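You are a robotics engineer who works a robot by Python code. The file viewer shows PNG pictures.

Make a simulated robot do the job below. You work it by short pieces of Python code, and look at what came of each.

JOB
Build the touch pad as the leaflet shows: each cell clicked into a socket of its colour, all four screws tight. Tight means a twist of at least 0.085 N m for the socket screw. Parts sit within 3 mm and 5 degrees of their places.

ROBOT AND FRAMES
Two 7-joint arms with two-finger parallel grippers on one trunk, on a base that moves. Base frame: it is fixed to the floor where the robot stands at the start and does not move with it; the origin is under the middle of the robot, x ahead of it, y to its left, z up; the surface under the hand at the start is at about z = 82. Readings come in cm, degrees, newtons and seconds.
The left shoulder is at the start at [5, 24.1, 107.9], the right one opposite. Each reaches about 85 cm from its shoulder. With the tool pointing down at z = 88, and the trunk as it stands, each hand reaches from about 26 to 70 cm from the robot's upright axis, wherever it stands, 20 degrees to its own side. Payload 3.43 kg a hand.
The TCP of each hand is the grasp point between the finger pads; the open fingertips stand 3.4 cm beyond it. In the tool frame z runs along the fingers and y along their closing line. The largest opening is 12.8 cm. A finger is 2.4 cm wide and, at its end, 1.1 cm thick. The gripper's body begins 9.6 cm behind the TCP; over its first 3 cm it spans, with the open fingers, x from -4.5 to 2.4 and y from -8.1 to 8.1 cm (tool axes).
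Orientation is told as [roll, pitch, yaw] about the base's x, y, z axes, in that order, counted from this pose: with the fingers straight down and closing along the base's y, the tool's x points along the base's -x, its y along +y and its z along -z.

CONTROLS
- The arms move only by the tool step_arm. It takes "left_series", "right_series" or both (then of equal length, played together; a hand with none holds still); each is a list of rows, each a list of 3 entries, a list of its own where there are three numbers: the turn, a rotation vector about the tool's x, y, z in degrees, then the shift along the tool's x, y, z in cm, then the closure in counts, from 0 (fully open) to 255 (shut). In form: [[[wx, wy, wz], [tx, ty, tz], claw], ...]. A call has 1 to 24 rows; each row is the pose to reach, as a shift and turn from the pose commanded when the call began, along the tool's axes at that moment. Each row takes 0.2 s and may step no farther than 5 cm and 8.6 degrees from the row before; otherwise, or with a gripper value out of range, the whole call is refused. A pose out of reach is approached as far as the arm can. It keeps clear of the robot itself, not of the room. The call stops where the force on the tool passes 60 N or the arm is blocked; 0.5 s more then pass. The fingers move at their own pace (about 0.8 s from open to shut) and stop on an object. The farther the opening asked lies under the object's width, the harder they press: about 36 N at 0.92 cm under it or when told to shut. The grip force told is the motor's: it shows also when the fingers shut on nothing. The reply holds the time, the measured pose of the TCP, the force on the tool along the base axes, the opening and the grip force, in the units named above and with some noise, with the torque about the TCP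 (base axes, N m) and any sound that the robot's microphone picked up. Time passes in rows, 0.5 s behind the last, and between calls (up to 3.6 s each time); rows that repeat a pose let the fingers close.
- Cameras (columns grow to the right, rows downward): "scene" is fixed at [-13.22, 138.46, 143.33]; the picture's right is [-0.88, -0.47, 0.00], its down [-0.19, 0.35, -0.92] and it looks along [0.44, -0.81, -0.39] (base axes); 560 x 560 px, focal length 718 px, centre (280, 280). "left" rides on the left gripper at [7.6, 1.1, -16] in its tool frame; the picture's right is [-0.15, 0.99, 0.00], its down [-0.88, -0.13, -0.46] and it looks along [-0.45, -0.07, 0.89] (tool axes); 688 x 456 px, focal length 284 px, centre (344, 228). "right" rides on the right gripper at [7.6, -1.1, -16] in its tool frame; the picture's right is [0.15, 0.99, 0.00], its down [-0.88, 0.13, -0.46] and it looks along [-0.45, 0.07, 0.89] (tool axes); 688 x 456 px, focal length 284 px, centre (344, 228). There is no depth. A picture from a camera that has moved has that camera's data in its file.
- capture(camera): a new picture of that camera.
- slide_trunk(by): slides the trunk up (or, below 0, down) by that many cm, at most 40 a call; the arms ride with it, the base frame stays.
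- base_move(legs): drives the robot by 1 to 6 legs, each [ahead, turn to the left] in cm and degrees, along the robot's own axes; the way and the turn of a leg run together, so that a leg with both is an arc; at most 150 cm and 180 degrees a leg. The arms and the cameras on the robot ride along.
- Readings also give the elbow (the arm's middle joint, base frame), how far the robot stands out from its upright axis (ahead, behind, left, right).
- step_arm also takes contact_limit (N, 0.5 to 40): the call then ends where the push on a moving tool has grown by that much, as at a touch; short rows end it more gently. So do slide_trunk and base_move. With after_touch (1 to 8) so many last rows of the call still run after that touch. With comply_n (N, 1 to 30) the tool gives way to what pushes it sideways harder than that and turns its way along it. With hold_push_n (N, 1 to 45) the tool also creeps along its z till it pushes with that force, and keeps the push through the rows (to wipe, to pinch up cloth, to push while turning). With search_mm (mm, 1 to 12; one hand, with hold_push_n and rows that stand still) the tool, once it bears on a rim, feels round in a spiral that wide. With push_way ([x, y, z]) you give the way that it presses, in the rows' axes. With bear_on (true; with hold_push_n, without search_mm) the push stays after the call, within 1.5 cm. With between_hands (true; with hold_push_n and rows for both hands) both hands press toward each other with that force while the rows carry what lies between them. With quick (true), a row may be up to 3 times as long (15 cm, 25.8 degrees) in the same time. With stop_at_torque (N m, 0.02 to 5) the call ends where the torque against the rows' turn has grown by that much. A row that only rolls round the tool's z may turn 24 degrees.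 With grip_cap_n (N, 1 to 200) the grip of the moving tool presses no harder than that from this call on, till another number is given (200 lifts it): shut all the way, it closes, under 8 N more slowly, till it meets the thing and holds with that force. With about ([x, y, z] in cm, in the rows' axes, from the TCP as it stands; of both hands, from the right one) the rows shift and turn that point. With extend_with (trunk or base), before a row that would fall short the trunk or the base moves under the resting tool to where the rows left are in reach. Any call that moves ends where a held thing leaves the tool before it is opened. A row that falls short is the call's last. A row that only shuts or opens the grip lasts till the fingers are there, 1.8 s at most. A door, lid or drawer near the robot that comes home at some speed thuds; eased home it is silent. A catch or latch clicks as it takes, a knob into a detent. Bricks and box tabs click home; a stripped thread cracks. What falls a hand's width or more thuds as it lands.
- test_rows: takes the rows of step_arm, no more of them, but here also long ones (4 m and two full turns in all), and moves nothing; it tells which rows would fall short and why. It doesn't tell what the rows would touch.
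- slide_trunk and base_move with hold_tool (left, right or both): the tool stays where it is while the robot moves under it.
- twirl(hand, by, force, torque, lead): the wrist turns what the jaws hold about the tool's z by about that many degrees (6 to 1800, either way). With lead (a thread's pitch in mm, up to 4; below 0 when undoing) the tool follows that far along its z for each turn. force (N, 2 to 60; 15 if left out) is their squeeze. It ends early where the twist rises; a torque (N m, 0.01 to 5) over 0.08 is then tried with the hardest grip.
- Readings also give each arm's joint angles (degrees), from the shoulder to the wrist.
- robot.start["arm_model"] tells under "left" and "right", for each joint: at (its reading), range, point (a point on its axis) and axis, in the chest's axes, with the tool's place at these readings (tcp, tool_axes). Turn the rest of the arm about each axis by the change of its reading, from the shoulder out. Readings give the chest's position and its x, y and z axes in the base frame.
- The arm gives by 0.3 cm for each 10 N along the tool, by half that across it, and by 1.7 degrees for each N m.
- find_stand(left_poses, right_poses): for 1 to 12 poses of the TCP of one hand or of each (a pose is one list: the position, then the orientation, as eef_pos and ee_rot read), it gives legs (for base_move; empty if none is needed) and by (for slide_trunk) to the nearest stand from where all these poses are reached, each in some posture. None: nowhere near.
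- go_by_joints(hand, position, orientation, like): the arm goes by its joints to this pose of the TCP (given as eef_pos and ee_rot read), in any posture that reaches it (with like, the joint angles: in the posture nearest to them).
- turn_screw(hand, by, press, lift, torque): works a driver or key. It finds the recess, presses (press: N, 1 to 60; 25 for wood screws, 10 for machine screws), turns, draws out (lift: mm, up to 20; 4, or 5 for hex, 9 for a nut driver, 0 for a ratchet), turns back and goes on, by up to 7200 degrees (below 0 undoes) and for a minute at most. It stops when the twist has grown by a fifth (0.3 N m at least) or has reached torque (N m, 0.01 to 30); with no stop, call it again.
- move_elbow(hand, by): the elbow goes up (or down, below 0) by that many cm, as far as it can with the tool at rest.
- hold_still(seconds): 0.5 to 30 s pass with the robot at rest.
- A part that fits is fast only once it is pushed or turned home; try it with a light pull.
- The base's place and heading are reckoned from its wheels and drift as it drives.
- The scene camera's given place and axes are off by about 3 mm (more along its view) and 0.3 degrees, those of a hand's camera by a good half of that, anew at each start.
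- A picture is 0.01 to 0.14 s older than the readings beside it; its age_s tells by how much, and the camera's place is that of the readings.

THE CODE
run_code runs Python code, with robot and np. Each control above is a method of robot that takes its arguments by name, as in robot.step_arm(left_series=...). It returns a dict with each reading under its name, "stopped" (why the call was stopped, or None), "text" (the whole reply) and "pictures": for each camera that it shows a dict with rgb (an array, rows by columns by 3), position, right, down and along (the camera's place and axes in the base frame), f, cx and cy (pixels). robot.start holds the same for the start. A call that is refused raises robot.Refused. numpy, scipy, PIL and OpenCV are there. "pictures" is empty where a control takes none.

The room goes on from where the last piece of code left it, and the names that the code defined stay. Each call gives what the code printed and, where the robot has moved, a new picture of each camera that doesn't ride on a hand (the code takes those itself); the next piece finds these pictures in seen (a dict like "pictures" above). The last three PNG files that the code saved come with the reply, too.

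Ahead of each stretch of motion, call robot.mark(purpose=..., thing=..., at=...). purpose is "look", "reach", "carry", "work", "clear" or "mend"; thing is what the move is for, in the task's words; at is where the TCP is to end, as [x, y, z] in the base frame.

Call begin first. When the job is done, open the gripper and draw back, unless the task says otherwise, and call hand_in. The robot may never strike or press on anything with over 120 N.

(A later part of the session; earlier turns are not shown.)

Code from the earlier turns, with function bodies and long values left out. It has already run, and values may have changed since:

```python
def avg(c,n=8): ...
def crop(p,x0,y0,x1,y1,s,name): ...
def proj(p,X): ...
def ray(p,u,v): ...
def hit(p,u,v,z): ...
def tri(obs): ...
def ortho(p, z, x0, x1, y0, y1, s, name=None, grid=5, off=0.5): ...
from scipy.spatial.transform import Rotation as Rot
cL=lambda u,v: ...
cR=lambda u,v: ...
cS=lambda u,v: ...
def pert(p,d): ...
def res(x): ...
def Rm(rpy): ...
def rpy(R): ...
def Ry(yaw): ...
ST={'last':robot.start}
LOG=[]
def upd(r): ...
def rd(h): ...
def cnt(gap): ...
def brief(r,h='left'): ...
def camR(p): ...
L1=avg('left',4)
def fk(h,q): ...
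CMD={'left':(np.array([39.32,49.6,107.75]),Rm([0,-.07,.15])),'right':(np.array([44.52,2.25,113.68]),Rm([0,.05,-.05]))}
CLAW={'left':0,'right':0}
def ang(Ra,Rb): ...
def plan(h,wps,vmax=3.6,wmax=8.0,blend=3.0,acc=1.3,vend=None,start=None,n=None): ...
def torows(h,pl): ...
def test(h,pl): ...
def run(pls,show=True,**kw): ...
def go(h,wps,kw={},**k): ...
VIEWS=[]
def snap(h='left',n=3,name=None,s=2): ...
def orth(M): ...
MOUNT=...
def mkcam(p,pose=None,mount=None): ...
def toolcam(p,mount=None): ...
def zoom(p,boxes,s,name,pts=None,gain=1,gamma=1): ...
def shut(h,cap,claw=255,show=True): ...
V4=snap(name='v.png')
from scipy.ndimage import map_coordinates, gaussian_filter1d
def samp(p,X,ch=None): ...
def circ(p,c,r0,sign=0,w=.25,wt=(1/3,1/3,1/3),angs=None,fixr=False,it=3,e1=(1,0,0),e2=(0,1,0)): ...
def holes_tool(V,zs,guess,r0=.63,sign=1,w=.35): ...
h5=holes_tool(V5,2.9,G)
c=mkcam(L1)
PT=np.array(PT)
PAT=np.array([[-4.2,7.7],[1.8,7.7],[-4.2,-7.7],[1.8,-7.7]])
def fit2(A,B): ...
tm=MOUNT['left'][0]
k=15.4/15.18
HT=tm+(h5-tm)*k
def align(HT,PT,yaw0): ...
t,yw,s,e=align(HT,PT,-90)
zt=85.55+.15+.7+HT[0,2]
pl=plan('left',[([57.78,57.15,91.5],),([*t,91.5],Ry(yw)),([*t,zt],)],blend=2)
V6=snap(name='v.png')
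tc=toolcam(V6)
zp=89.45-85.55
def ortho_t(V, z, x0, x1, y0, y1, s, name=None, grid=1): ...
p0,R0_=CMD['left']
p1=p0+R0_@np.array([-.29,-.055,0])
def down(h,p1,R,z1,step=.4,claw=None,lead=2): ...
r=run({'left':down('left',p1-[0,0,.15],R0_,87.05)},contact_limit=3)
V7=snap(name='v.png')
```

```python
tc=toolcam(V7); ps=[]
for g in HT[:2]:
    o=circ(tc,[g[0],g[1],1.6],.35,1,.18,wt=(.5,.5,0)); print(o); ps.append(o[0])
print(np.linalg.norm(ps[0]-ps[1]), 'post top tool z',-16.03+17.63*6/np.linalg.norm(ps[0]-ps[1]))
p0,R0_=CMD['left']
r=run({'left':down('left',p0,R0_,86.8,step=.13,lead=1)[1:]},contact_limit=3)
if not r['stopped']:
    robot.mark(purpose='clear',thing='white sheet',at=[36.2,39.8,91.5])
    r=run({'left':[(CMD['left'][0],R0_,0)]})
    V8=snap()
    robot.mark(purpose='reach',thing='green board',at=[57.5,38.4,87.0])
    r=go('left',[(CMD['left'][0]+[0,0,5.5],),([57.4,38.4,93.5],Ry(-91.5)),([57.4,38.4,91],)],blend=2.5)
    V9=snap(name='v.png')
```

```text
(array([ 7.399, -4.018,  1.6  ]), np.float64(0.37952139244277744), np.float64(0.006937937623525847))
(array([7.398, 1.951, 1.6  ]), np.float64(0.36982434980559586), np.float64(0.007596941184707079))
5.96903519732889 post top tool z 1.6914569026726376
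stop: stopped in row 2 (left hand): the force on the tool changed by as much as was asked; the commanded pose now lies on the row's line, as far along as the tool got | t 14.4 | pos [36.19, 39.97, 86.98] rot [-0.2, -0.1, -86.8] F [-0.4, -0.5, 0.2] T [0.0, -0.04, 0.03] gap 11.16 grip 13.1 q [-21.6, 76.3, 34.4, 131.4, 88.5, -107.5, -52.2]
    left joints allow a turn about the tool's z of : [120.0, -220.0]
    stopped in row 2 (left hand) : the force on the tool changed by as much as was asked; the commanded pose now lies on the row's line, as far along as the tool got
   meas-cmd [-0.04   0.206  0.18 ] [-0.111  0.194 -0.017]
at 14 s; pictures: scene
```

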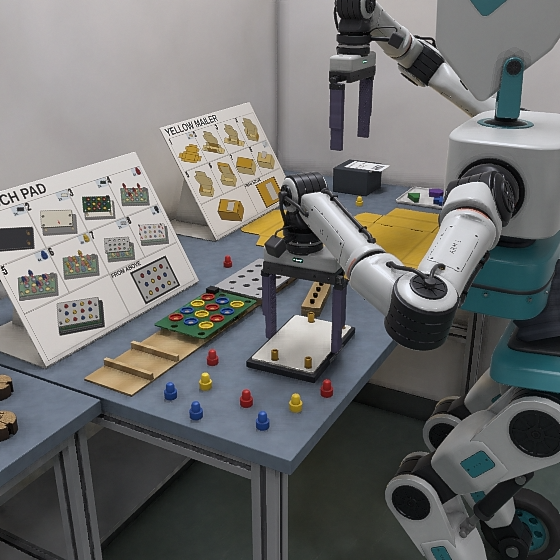

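```python
def fkw(h,r=None):
    r=r or ST['last']; t,R=fk(h,r[h+'_joint angles']); return t,R
for l in LOG[1:]:
    t,R=fkw('left',l); print(t+[7.4,0,107.9]-l['cmd']['left'][0], np.array(l['left_eef_pos'])-l['cmd']['left'][0], l['chest position'])
dz=(fkw('left')[0]-fkw('left',LOG[-2])[0])[2]; print(dz)
CMD['left']=(np.array([*CMD['left'][0][:2],87.05+dz]),CMD['left'][1])
robot.mark(purpose='clear',thing='white sheet',at=[36.2,39.8,91.5])
r=run({'left':[(CMD['left'][0],R0_,0)]})
V8=snap()
robot.mark(purpose='reach',thing='green board',at=[57.5,38.4,87.0])
r=go('left',[(CMD['left'][0]+[0,0,5.5],),([57.4,38.4,93.5],Ry(-91.5)),([57.4,38.4,91],)],blend=2.5)
V9=snap(name='v.png')
```

```text
[ 0.075 -0.027  0.011] [-0.14  0.12  0.06] [7.42, -0.05, 107.96]
[ 0.035  0.17  -0.056] [-0.02  0.2   0.1 ] [7.41, -0.05, 107.96]
[0.067 0.161 0.103] [-0.1   0.25  0.1 ] [7.41, -0.05, 107.96]
[ 0.058  0.001 -0.001] [-0.11  0.12  0.12] [7.41, -0.04, 107.96]
[0.13  0.051 0.017] [-0.019  0.103 -0.164] [7.41, -0.01, 107.91]
[ 0.025  0.056 -0.021] [-0.09  -0.034  0.1  ] [7.42, 0.05, 107.97]
[0.044 0.044 0.05 ] [-0.04   0.206  0.18 ] [7.42, 0.05, 107.97]
-0.17874128420152502
stop: None | t 15.2 | pos [36.2, 39.97, 86.97] rot [-0.2, -0.1, -86.8] F [0.2, 0.4, 0.2] T [-0.02, -0.03, -0.01] gap 12.75 grip 0.0 q [-21.6, 76.3, 34.4, 131.4, 88.5, -107.5, -52.2]
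    left_mean force : [-0.16, -0.17, -0.13]
    right_mean force : [-0.02, -0.1, 0.13]
    left joints allow a turn about the tool's z of : [120.0, -220.0]
   meas-cmd [-0.03   0.206  0.099] [-0.111  0.194 -0.017]
stop: None | t 17.9 | pos [57.4, 38.46, 91.05] rot [0.1, 0.3, -91.5] F [0.0, 0.8, -0.1] T [-0.02, -0.01, 0.01] gap 12.75 grip 0.0 q [-49.1, 130.5, 39.3, 84.9, 117.0, -76.7, -70.9]
    left joints allow a turn about the tool's z of : [100.0, -250.0]
   meas-cmd [0.   0.06 0.05] [ 0.297 -0.108 -0.   ]
at 18 s; pictures: scene, v.png
```

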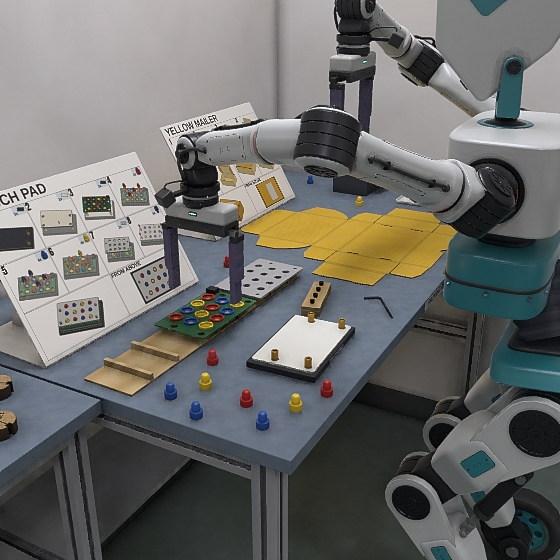

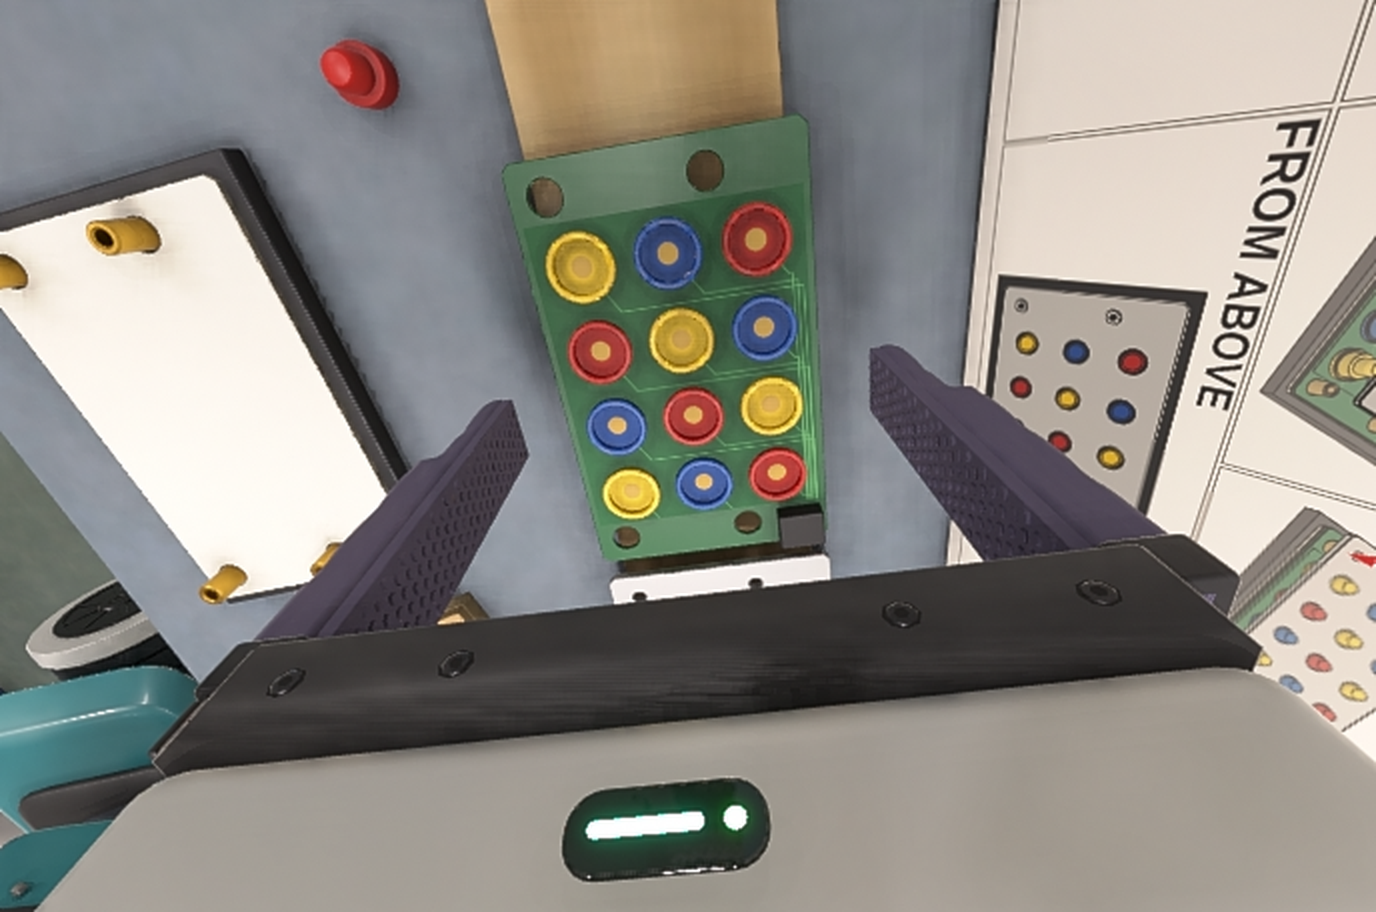

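```python
CH={'p':np.array([7.41,0,107.93]),'R':Rot.from_euler('z',-.05,degrees=True).as_matrix()}
def posefk(h,q=None):
    t,R=fk(h,q if q is not None else ST['last'][h+'_joint angles']); return CH['p']+CH['R']@t,CH['R']@orth(R)
def camfk(V): return mkcam(V,V.get('fk') or posefk(V['h'],V['q']))
_snap=snap
def snap(h='left',n=3,name=None,s=2):
    p=_snap(h,n,name,s); p['fk']=posefk(h); return p
for V in VIEWS: V['fk']=posefk(V['h'],V['q']); print(V['fk'][0]-V['cmd'][0],rpy(V['fk'][1])-rpy(V['cmd'][1]),rpy(V['rd'][1])-rpy(V['cmd'][1]))
c=camfk(V9); hs=[]
for g in [(53.43,46.0),(59.43,45.9),(53.04,30.6),(59.0,30.5)]:
    o=circ(c,[*g,84.15],.63,0,.35); hs.append(o[0]); print(o)
hs=np.array(hs); print(fit2(PAT,hs[:,:2]))
ortho(c,84.15,50,66,27,50,55,'o.png',1);
```

```text
[ 0.135 -0.071  0.041] [-0.124 -0.009 -0.055] [0. 0. 0.]
[ 0.095  0.126 -0.026] [-0.191 -0.018 -0.006] [0.   0.   0.05]
[0.127 0.117 0.133] [-0.087 -0.039 -0.006] [0.   0.   0.05]
[ 0.117 -0.043  0.029] [-0.067 -0.014 -0.055] [0.   0.   0.05]
[0.175 0.025 0.047] [-0.061 -0.167 -0.126] [-0.2   -0.2   -0.016]
[0.069 0.031 0.009] [-0.164 -0.081 -0.191] [-0.2   -0.2   -0.016]
[0.088 0.019 0.009] [-0.136 -0.165 -0.171] [-0.2   -0.1   -0.016]
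[ 0.187 -0.099 -0.055] [ 0.087  0.356 -0.119] [0.1 0.3 0. ]
(array([53.588, 45.802, 84.15 ]), np.float64(0.698595406848509), np.float64(0.0073990526889834984))
(array([59.515, 45.632, 84.15 ]), np.float64(0.6914384149960218), np.float64(0.007146204516714938))
(array([53.153, 30.582, 84.15 ]), np.float64(0.6768343844524901), np.float64(0.01071386157999138))
(array([59.078, 30.407, 84.15 ]), np.float64(0.6662645131539753), np.float64(0.008993432467062523))
(array([57.533, 38.071]), np.float64(-1.6451312202810178), np.float64(0.9887531279107656), np.float64(0.0032662888526511225))
at 18 s; pictures: o.png
```

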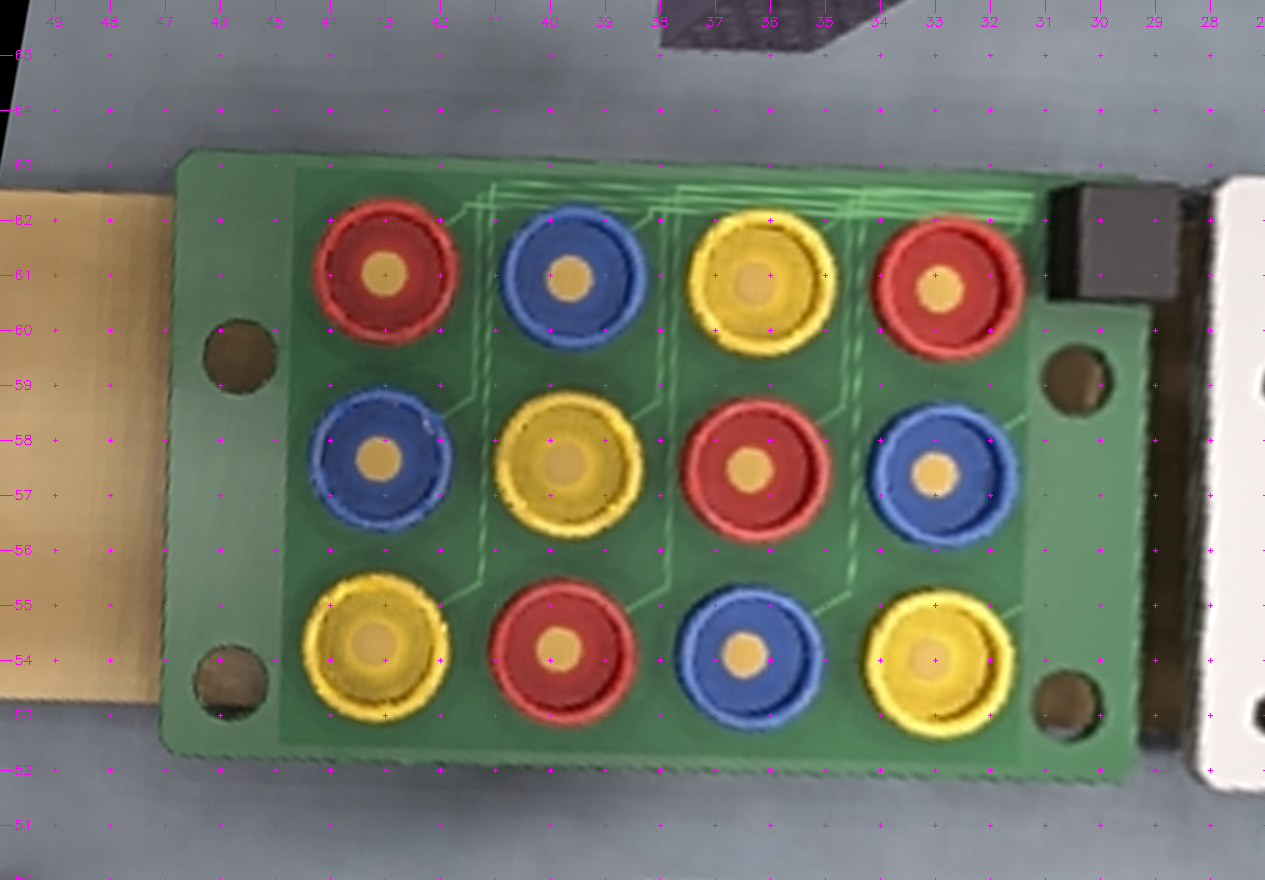

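```python
def edge(p,A,B,z,w=.4,n=25,sign=0):
    """edge near the segment A-B (xy) in plane z; returns points"""
    A=np.array([*A,z]);B=np.array([*B,z]); d=(B-A)/np.linalg.norm(B-A); nn=np.array([-d[1],d[0],0])
    ts=np.linspace(0,1,n); rs=np.linspace(-w,w,81)
    S=samp(p,A+ts[:,None,None]*(B-A)+rs[None,:,None]*nn)
    G=gaussian_filter1d(S,3,axis=1,order=1,mode='nearest'); g=np.linalg.norm(G,axis=2) if sign==0 else sign*G.mean(2)
    j=np.argmax(g,1); o=[]
    for i in range(n):
        a=max(0,j[i]-8);b=min(81,j[i]+9); ww=np.clip(g[i,a:b]-.5*g[i,j[i]],0,None)+1e-9; o.append((ww*rs[a:b]).sum()/ww.sum())
    o=np.array(o); return A+ts[:,None]*(B-A)+o[:,None]*nn
for nm,V in(('V4',V4),('V6',V6),('V7',V7),('V8',V8)):
    tc=toolcam(V)
    a=np.median(edge(tc,(3,-5.5),(6,-5.5),3.17,.3,sign=1)[:,1]); b=np.median(edge(tc,(3,5.7),(6,5.7),3.17,.3,sign=-1)[:,1])
    print(nm,a,b,b-a,V['fk'][0][2])
ortho_t(V8,3.4,-2,11,-8,8,80,'o.png');
```

```text
V4 -5.47476438387496 5.697898680578999 11.172663064453959 87.28284430361222
V6 -5.4628458415818635 5.7002521269079 11.163097968489764 89.62156417919056
V7 -5.475385200941449 5.702323183645481 11.17770838458693 87.05907019087756
V8 -5.4782310560297285 5.71029889624157 11.188529952271299 86.88032890667604
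at 18 s; pictures: o.png
```

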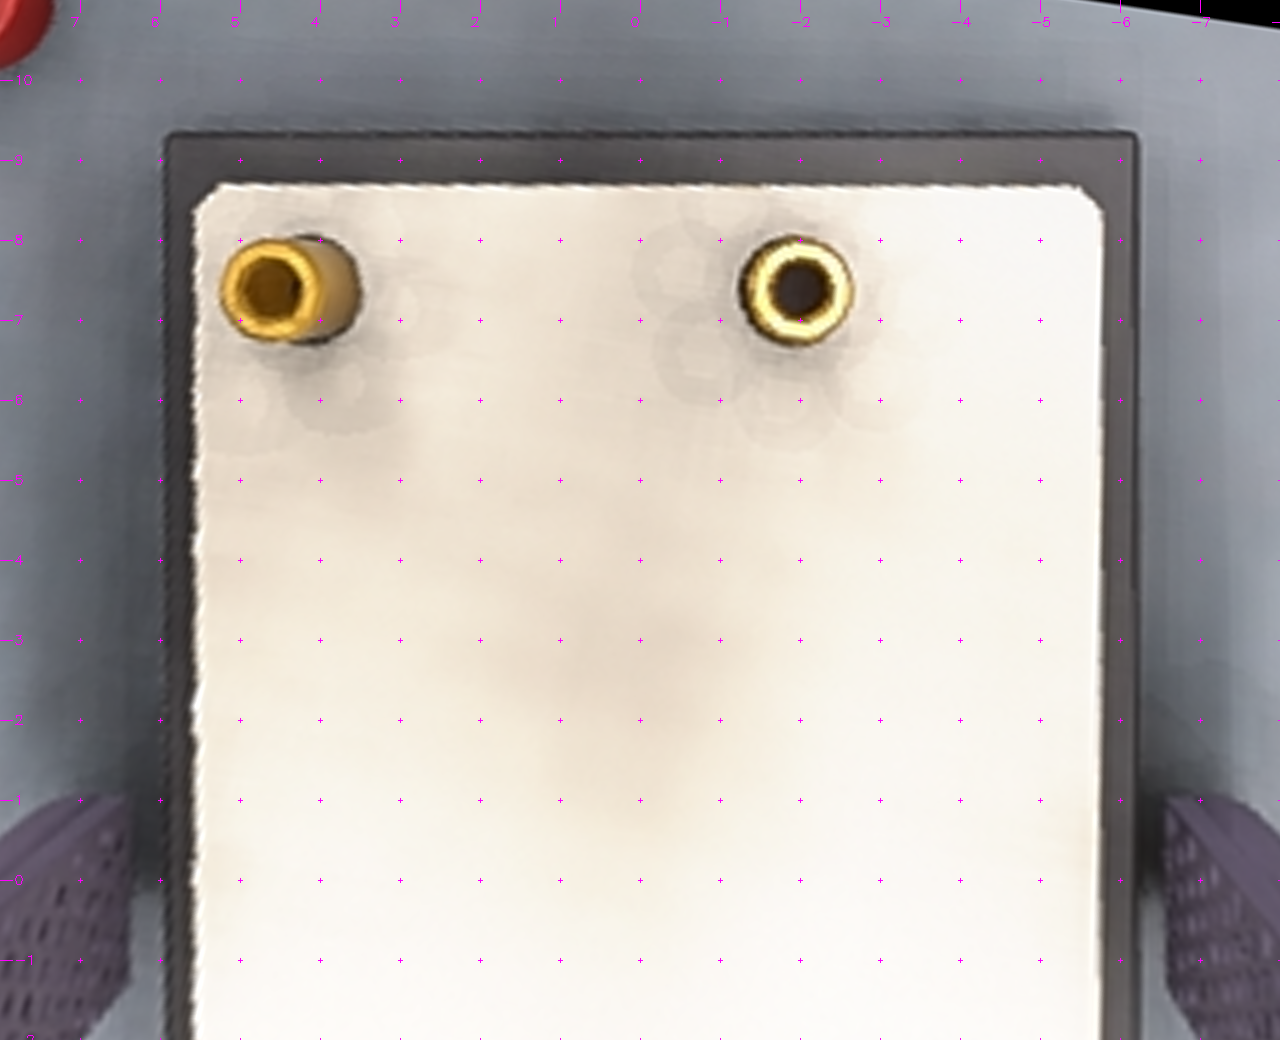

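```python
MOUNT['left']=(np.array([7.70,1.01,-16.03]),MOUNT['left'][1])
def platefit(c,guess,z,r0,sign=0,w=.35,pat=PAT):
    for it in range(2):
        hs=np.array([circ(c,[g[0],g[1],z],r0,sign,w)[0] for g in guess])
        t,th,s,e=fit2(pat,hs[:,:2]); C=c['position']; hs=C+(hs-C)/s; z=hs[0,2]; guess=hs
    t,th,s,e=fit2(pat,hs[:,:2]); return t,th,z,e,hs
t,th,z,e,hs=platefit(camfk(V9),hs,84.15,.68); print(t,th,z,e)
off=V9['fk'][0]-V9['cmd'][0]
r=go('left',[([t[0]-.1,t[1]+.05,z+2.95],Ry(-90+th+.1))],vmax=2.5)
r=shut('left',15)
V10=snap(name='v.png')
G=[(7.7,-4.2),(7.7,1.8),(-7.7,-4.2),(-7.7,1.8)]
PATT=np.array(G)
t,th,z,e,HT=platefit(toolcam(V10),G,2.95,.68,pat=PATT); print(t,th,z,e,HT)
```

```text
[57.397 38.087] -1.6448083464110832 83.89034870777101 0.0035748072136696507
stop: None | t 18.9 | pos [57.34, 38.18, 86.97] rot [0.0, 0.3, -91.5] F [0.8, 0.4, 0.3] T [-0.03, 0.01, 0.01] gap 12.75 grip 0.0 q [-53.2, 130.4, 38.3, 86.5, 115.2, -71.3, -69.5]
    left joints allow a turn about the tool's z of : [100.0, -250.0]
   meas-cmd [0.043 0.043 0.13 ] [ 0.3   -0.008  0.045]
stop: None | t 20.5 | pos [57.34, 38.17, 86.96] rot [0.1, 0.3, -91.5] F [0.0, -0.5, 0.5] T [0.05, 0.05, -0.03] gap 11.19 grip 13.7 q [-53.2, 130.4, 38.3, 86.5, 115.2, -71.3, -69.5]
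    left_mean force : [-0.08, -0.05, 0.07]
    right_mean force : [-0.28, -0.04, 0.01]
    left joints allow a turn about the tool's z of : [100.0, -250.0]
   meas-cmd [0.043 0.033 0.12 ] [ 0.297 -0.108  0.045]
[0.063 0.002] 0.05316480461326527 2.886379710550475 0.020376632673761996 [[ 7.773 -4.17   2.886]
 [ 7.768  1.792  2.886]
 [-7.648 -4.192  2.886]
 [-7.637  1.779  2.886]]
at 21 s; pictures: scene, v.png
```

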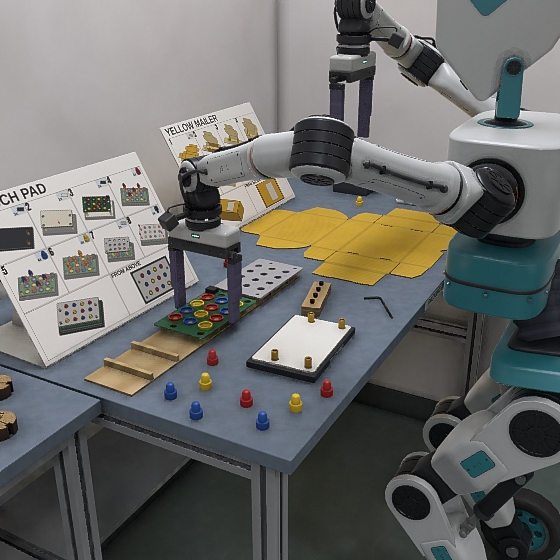

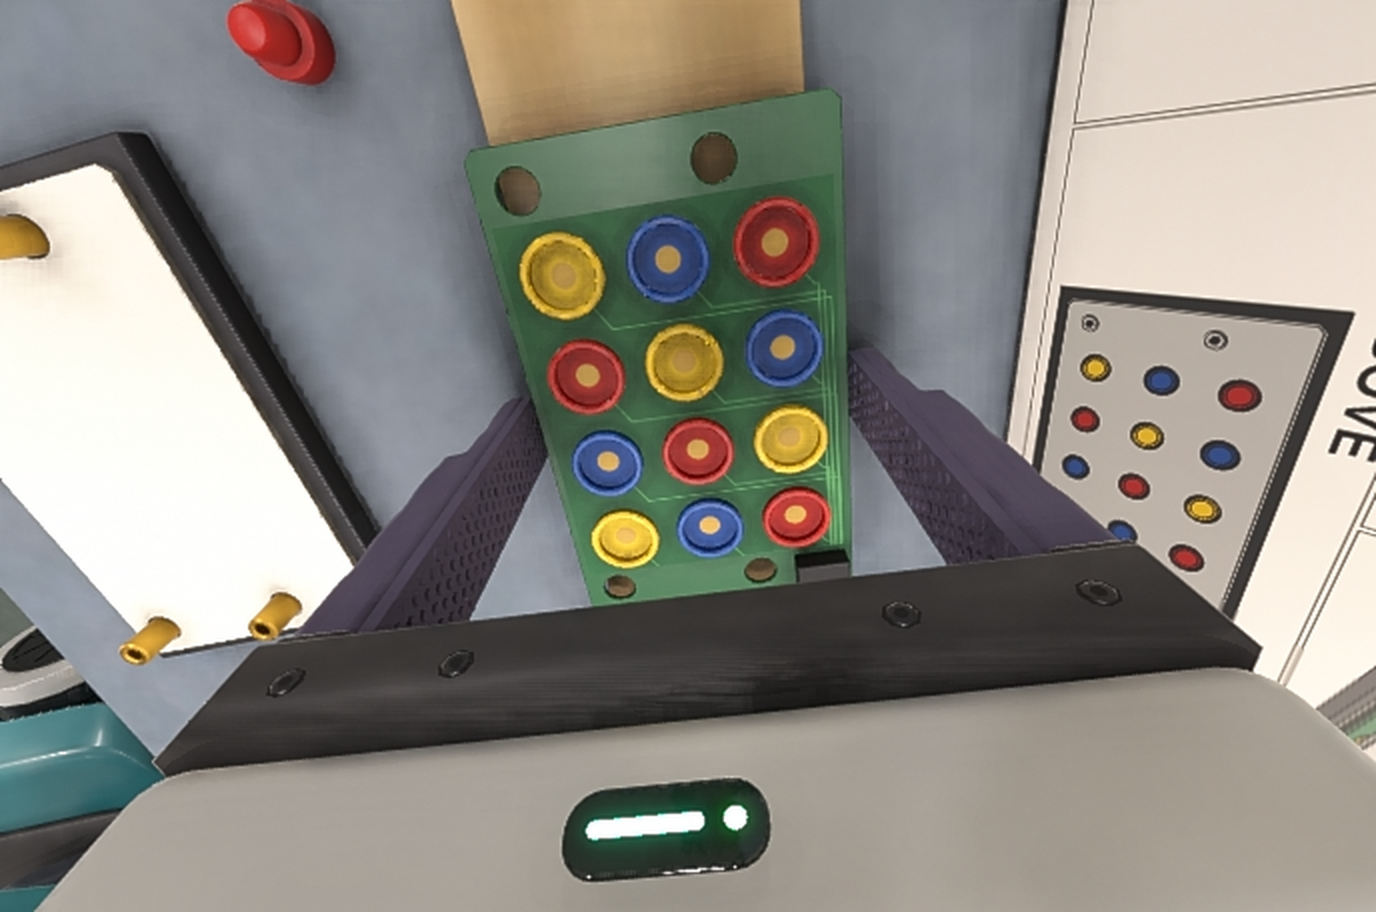

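```python
robot.mark(purpose='carry',thing='green board',at=[36.29,39.5,86.9])
p0=CMD['left'][0]
r=go('left',[(p0+[0,0,4.3],),([36.29,39.5,91.2],Ry(-86.8)),([36.29,39.5,89.2],)],blend=2)
V11=snap(name='v.png')
tc=toolcam(V11); zp=V11['fk'][0][2]-85.4
for g in HT[:2]:
    o=circ(tc,[g[0],g[1],2.886],.7,0,.15); print('hole',o)
    o=circ(tc,[g[0],g[1],zp],.37,1,.18,wt=(.5,.5,0)); print(o,o[0]-g)
ortho_t(V11,zp,5.5,10.5,-6.5,6.5,110,'o.png');
```

```text
stop: None | t 22.9 | pos [36.1, 39.56, 89.2] rot [0.1, 0.2, -86.7] F [0.4, 0.0, -1.8] T [0.02, -0.02, -0.03] gap 11.15 grip 13.6 q [-14.7, 77.5, 32.5, 131.3, 92.0, -111.0, -50.3]
    left joints allow a turn about the tool's z of : [120.0, -220.0]
   meas-cmd [-0.19  0.06  0.  ] [ 0.205 -0.089  0.1  ]
hole (array([ 7.794, -4.174,  2.886]), np.float64(0.5986377852524222), np.float64(0.021159744978219985))
(array([ 7.692, -4.209,  3.86 ]), np.float64(0.3780680304134531), np.float64(0.0051568745832533125)) [-0.081 -0.039  0.973]
hole (array([7.825, 1.841, 2.886]), np.float64(0.6309897342099328), np.float64(0.02605895284479276))
(array([7.683, 1.81 , 3.86 ]), np.float64(0.37210936783452864), np.float64(0.00924456478168273)) [-0.085  0.017  0.973]
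at 23 s; pictures: scene, v.png, o.png
```

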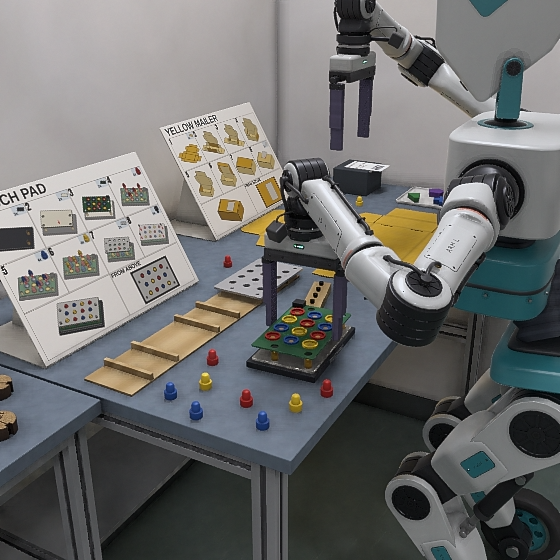

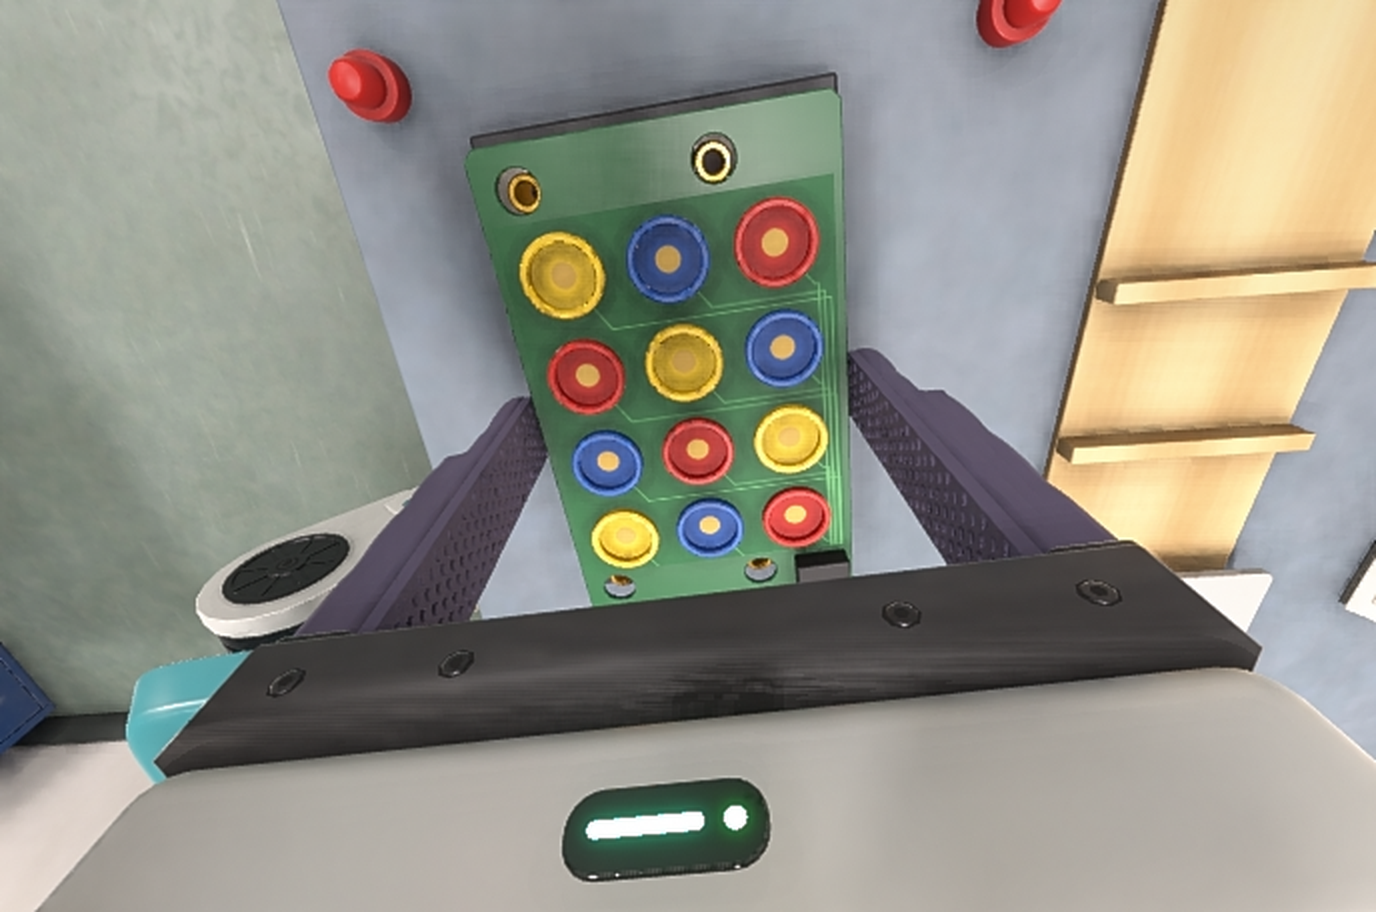

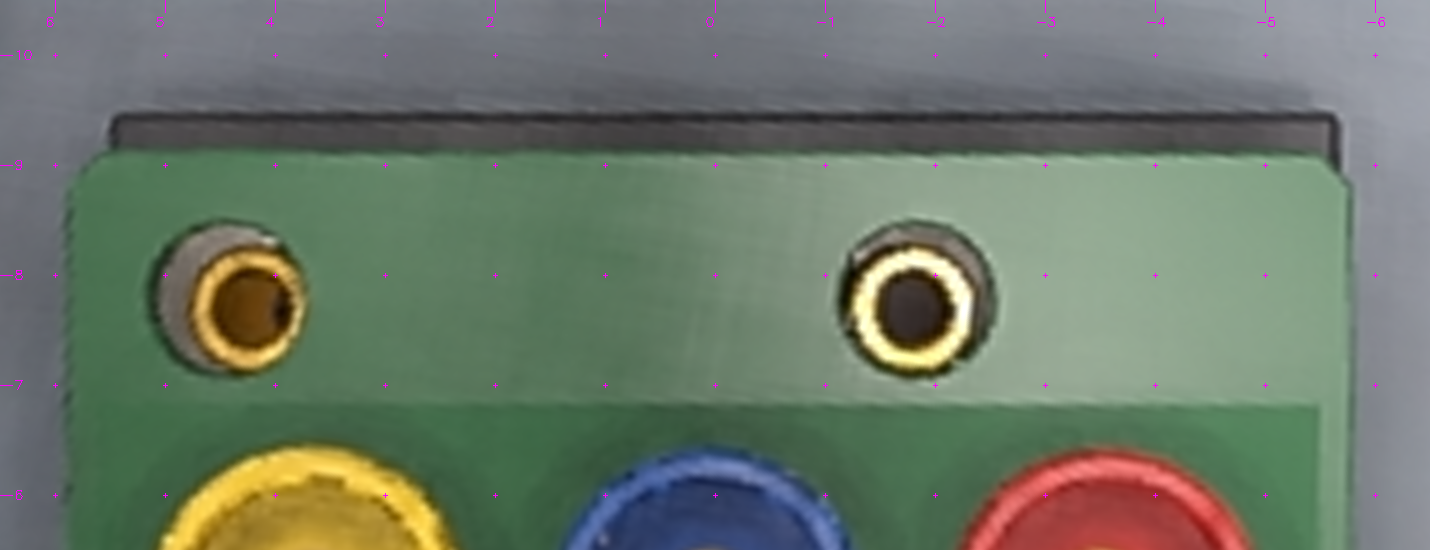

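```python
def resync_z(h,prev):
    # after a stop on a vertical line: keep x,y of the command, take z from the joints
    dz=posefk(h)[0][2]-prev[1]; CMD[h]=(np.array([*CMD[h][0][:2],prev[0]+dz]),CMD[h][1])
def zref(h): return (CMD[h][0][2],posefk(h)[0][2])
p0,R0_=CMD['left']; p1=p0+R0_@np.array([-.08,-.01,0.15]); pv=zref('left')
pl=down('left',p1,R0_,87.2,lead=1); pl+=[(np.array([*p1[:2],z]),R0_,255) for z in(87.05,86.92,86.8)]
r=run({'left':pl},contact_limit=3)
if r['stopped']: resync_z('left',pv)
print(CMD['left'][0],posefk('left')[0])
V12=snap(name='v.png')
```

```text
stop: stopped in row 5 (left hand): the force on the tool changed by as much as was asked; the commanded pose now lies on the row's line, as far along as the tool got | t 24.5 | pos [36.25, 39.53, 88.22] rot [0.1, 0.1, -86.6] F [0.4, 0.2, -1.1] T [0.05, 0.05, 0.0] gap 11.15 grip 12.9 q [-21.3, 78.7, 36.0, 131.7, 91.4, -107.6, -50.5]
    left joints allow a turn about the tool's z of : [120.0, -220.0]
    stopped in row 5 (left hand) : the force on the tool changed by as much as was asked; the commanded pose now lies on the row's line, as far along as the tool got
   meas-cmd [-0.034  0.11   1.42 ] [ 0.106 -0.094  0.2  ]
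[36.284 39.42  88.24 ] [36.372 39.384 88.299]
at 25 s; pictures: scene, v.png
```

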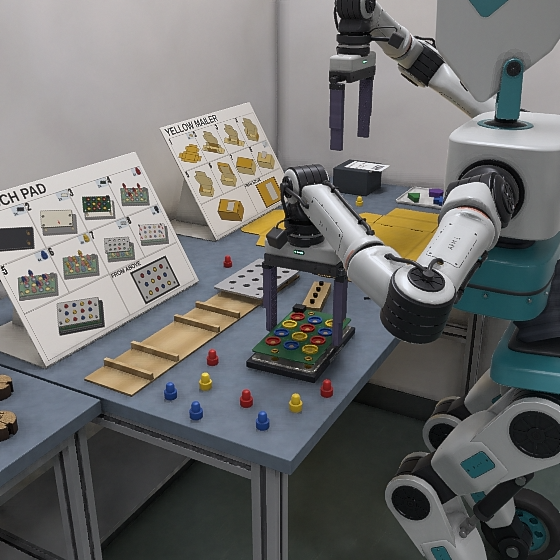

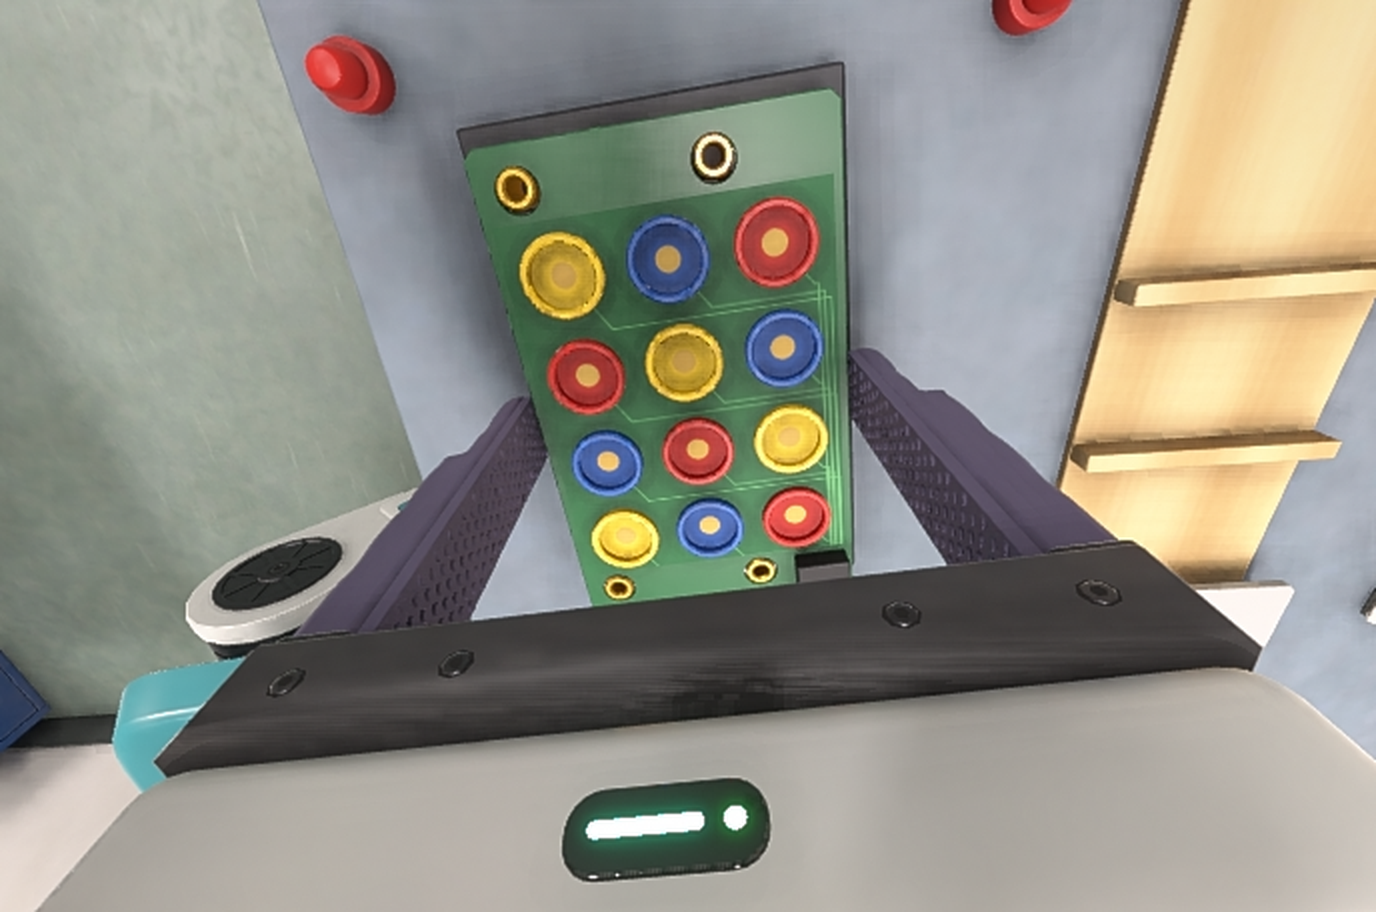

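```python
ortho_t(V12,2.886,6.5,9,-5.6,3.2,160,'o.png');ortho_t(V12,2.886,-9,-6.5,-5.6,3.2,160,'o2.png')
tc=toolcam(V12)
for g in HT:
    o=circ(tc,[g[0],g[1],2.886],.35,1,.18,wt=(.5,.5,0)); print(o,o[0]-g)
```

```text
(array([ 7.857, -4.25 ,  2.886]), np.float64(0.3825400377589237), np.float64(0.007513276810442698)) [ 0.084 -0.079 -0.   ]
(array([7.846, 1.803, 2.886]), np.float64(0.36849603539372044), np.float64(0.006122909957656131)) [ 0.078  0.011 -0.   ]
(array([-7.701, -4.274,  2.886]), np.float64(0.37033713835768745), np.float64(0.010183950830314481)) [-0.053 -0.083 -0.   ]
(array([-7.69 ,  1.803,  2.886]), np.float64(0.3530089204614638), np.float64(0.015670248574546436)) [-0.053  0.024 -0.   ]
at 25 s; pictures: o.png, o2.png
```

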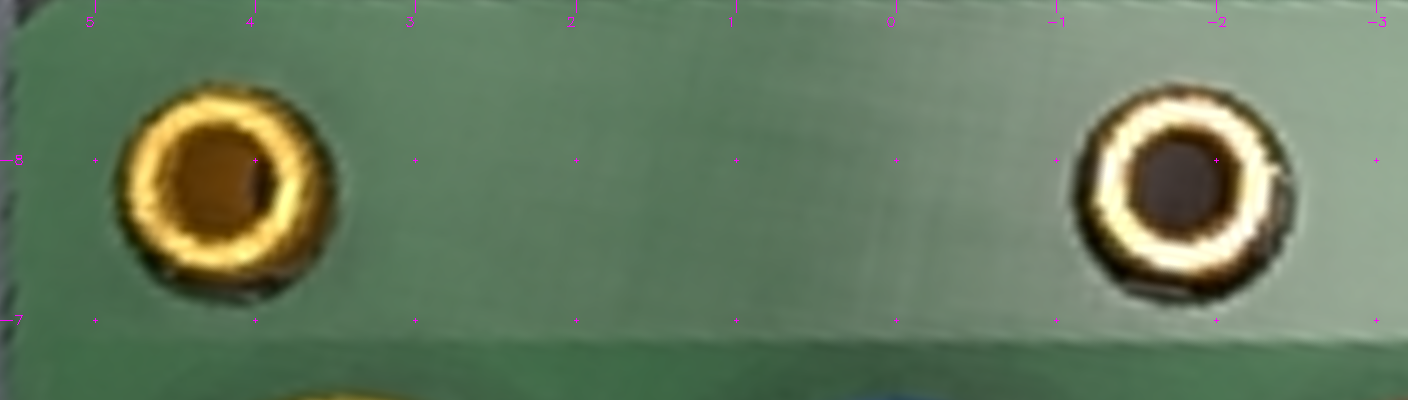

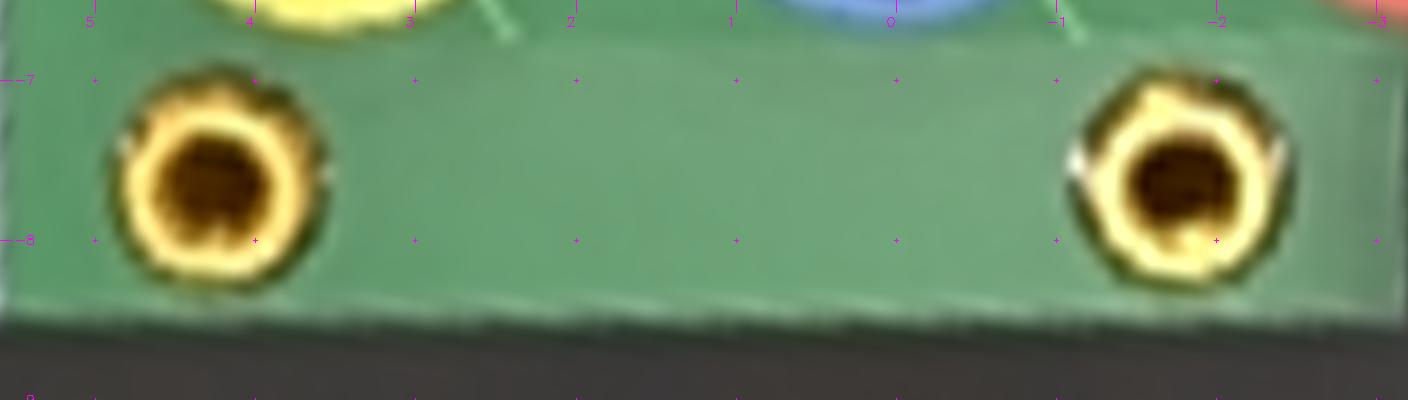

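```python
p0,R0_=CMD['left']; p1=p0+R0_@np.array([.08,-.02,0.05]); pv=zref('left')
pl=down('left',p1,R0_,87.2,lead=1,step=.3); pl+=[(np.array([*p1[:2],z]),R0_,255) for z in(87.05,86.92,86.8)]
r=run({'left':pl},contact_limit=4)
if r['stopped']: resync_z('left',pv)
print(CMD['left'][0],posefk('left')[0])
V13=snap(name='v.png')
```

```text
stop: stopped in row 7 (left hand): the force on the tool changed by as much as was asked; the commanded pose now lies on the row's line, as far along as the tool got | t 26.5 | pos [36.2, 39.57, 87.08] rot [0.3, 0.0, -86.7] F [-0.3, 0.3, -0.9] T [-0.01, -0.06, 0.01] gap 11.17 grip 13.9 q [-22.1, 77.2, 35.3, 132.1, 89.2, -107.1, -51.1]
    left joints allow a turn about the tool's z of : [120.0, -220.0]
    stopped in row 7 (left hand) : the force on the tool changed by as much as was asked; the commanded pose now lies on the row's line, as far along as the tool got
   meas-cmd [-0.06   0.072  0.28 ] [ 0.017 -0.3    0.1  ]
[36.26  39.498 87.239] [36.33  39.49  87.298]
at 26 s; pictures: scene, v.png
```

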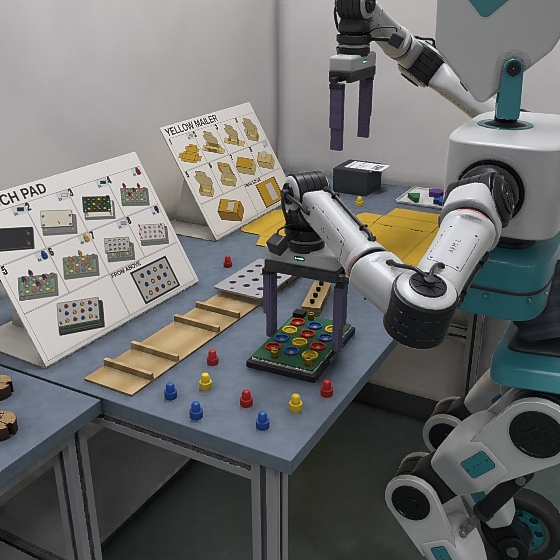

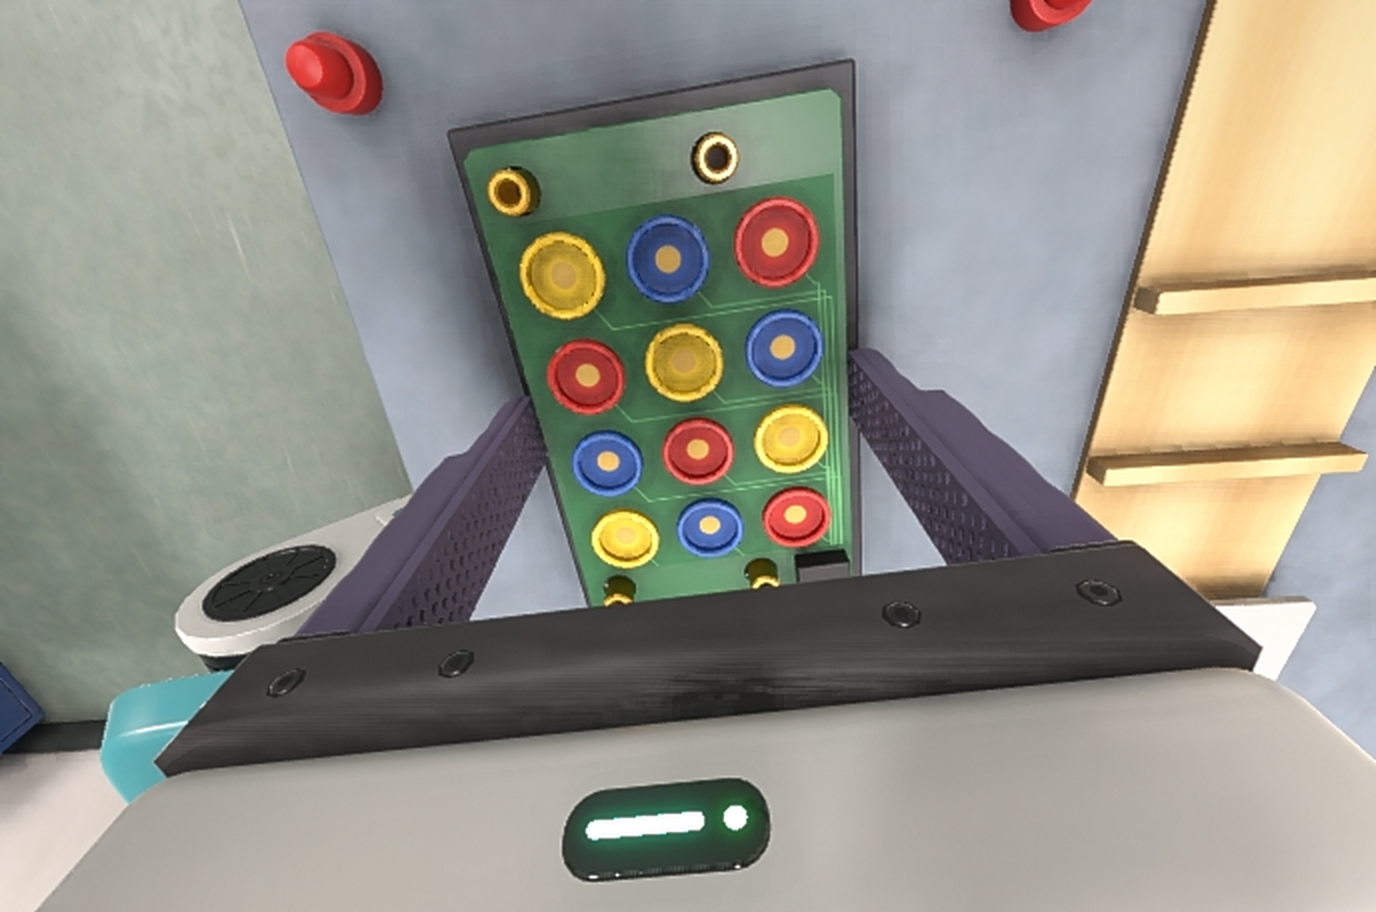

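```python
robot.mark(purpose='clear',thing='green board',at=[36.3,39.5,91])
r=run({'left':[(CMD['left'][0],CMD['left'][1],cnt(12.2))]})
V14=snap()
t,th,z,e,_=platefit(toolcam(V10),G,2.95,.68,pat=PATT)
GRID=[(x,y) for x in(-3.4,0,3.4) for y in(5.1,1.7,-1.7,-5.1)]
COL=dict(zip(GRID,'YRBY'+'BYRB'+'RBYR'))
def pads(c,t,th,z,keys=None,r0=.4):
    R=np.array([[np.cos(np.radians(th)),-np.sin(np.radians(th))],[np.sin(np.radians(th)),np.cos(np.radians(th))]])
    keys=keys or [g for g in GRID if COL[g]!='Y']
    gs=[t+R@np.array(g) for g in keys]
    return platefit(c,gs,z,r0,sign=-1,w=.25,pat=np.array(keys))
print('held',pads(camfk(V13),np.array([36.33,39.55]),3.25,84.45)[:4])
print('free',pads(camfk(V14),np.array([36.33,39.55]),3.25,84.0)[:4])
zoom(V4,[(50,100,120,160),(160,120,220,175),(150,195,205,245)],8,'f.png')
```

```text
stop: None | t 27.2 | pos [36.25, 39.53, 87.11] rot [-0.1, 0.0, -86.7] F [0.2, -0.5, 0.5] T [0.01, 0.06, -0.02] gap 12.18 grip 0.1 q [-22.0, 77.6, 35.0, 131.8, 89.6, -106.9, -51.1]
    left_mean force : [-0.28, 0.28, 0.17]
    right_mean force : [-0.42, 0.13, -0.18]
    left joints allow a turn about the tool's z of : [120.0, -220.0]
   meas-cmd [-0.01   0.032 -0.129] [-0.006  0.1    0.1  ]
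held (array([36.33 , 39.577]), np.float64(3.0364034480854722), np.float64(84.45123632651867), np.float64(0.013278477238035435))
free (array([36.342, 39.521]), np.float64(3.060905319177079), np.float64(84.26450263233609), np.float64(0.0065181687547295475))
at 27 s; pictures: scene, f.png
```

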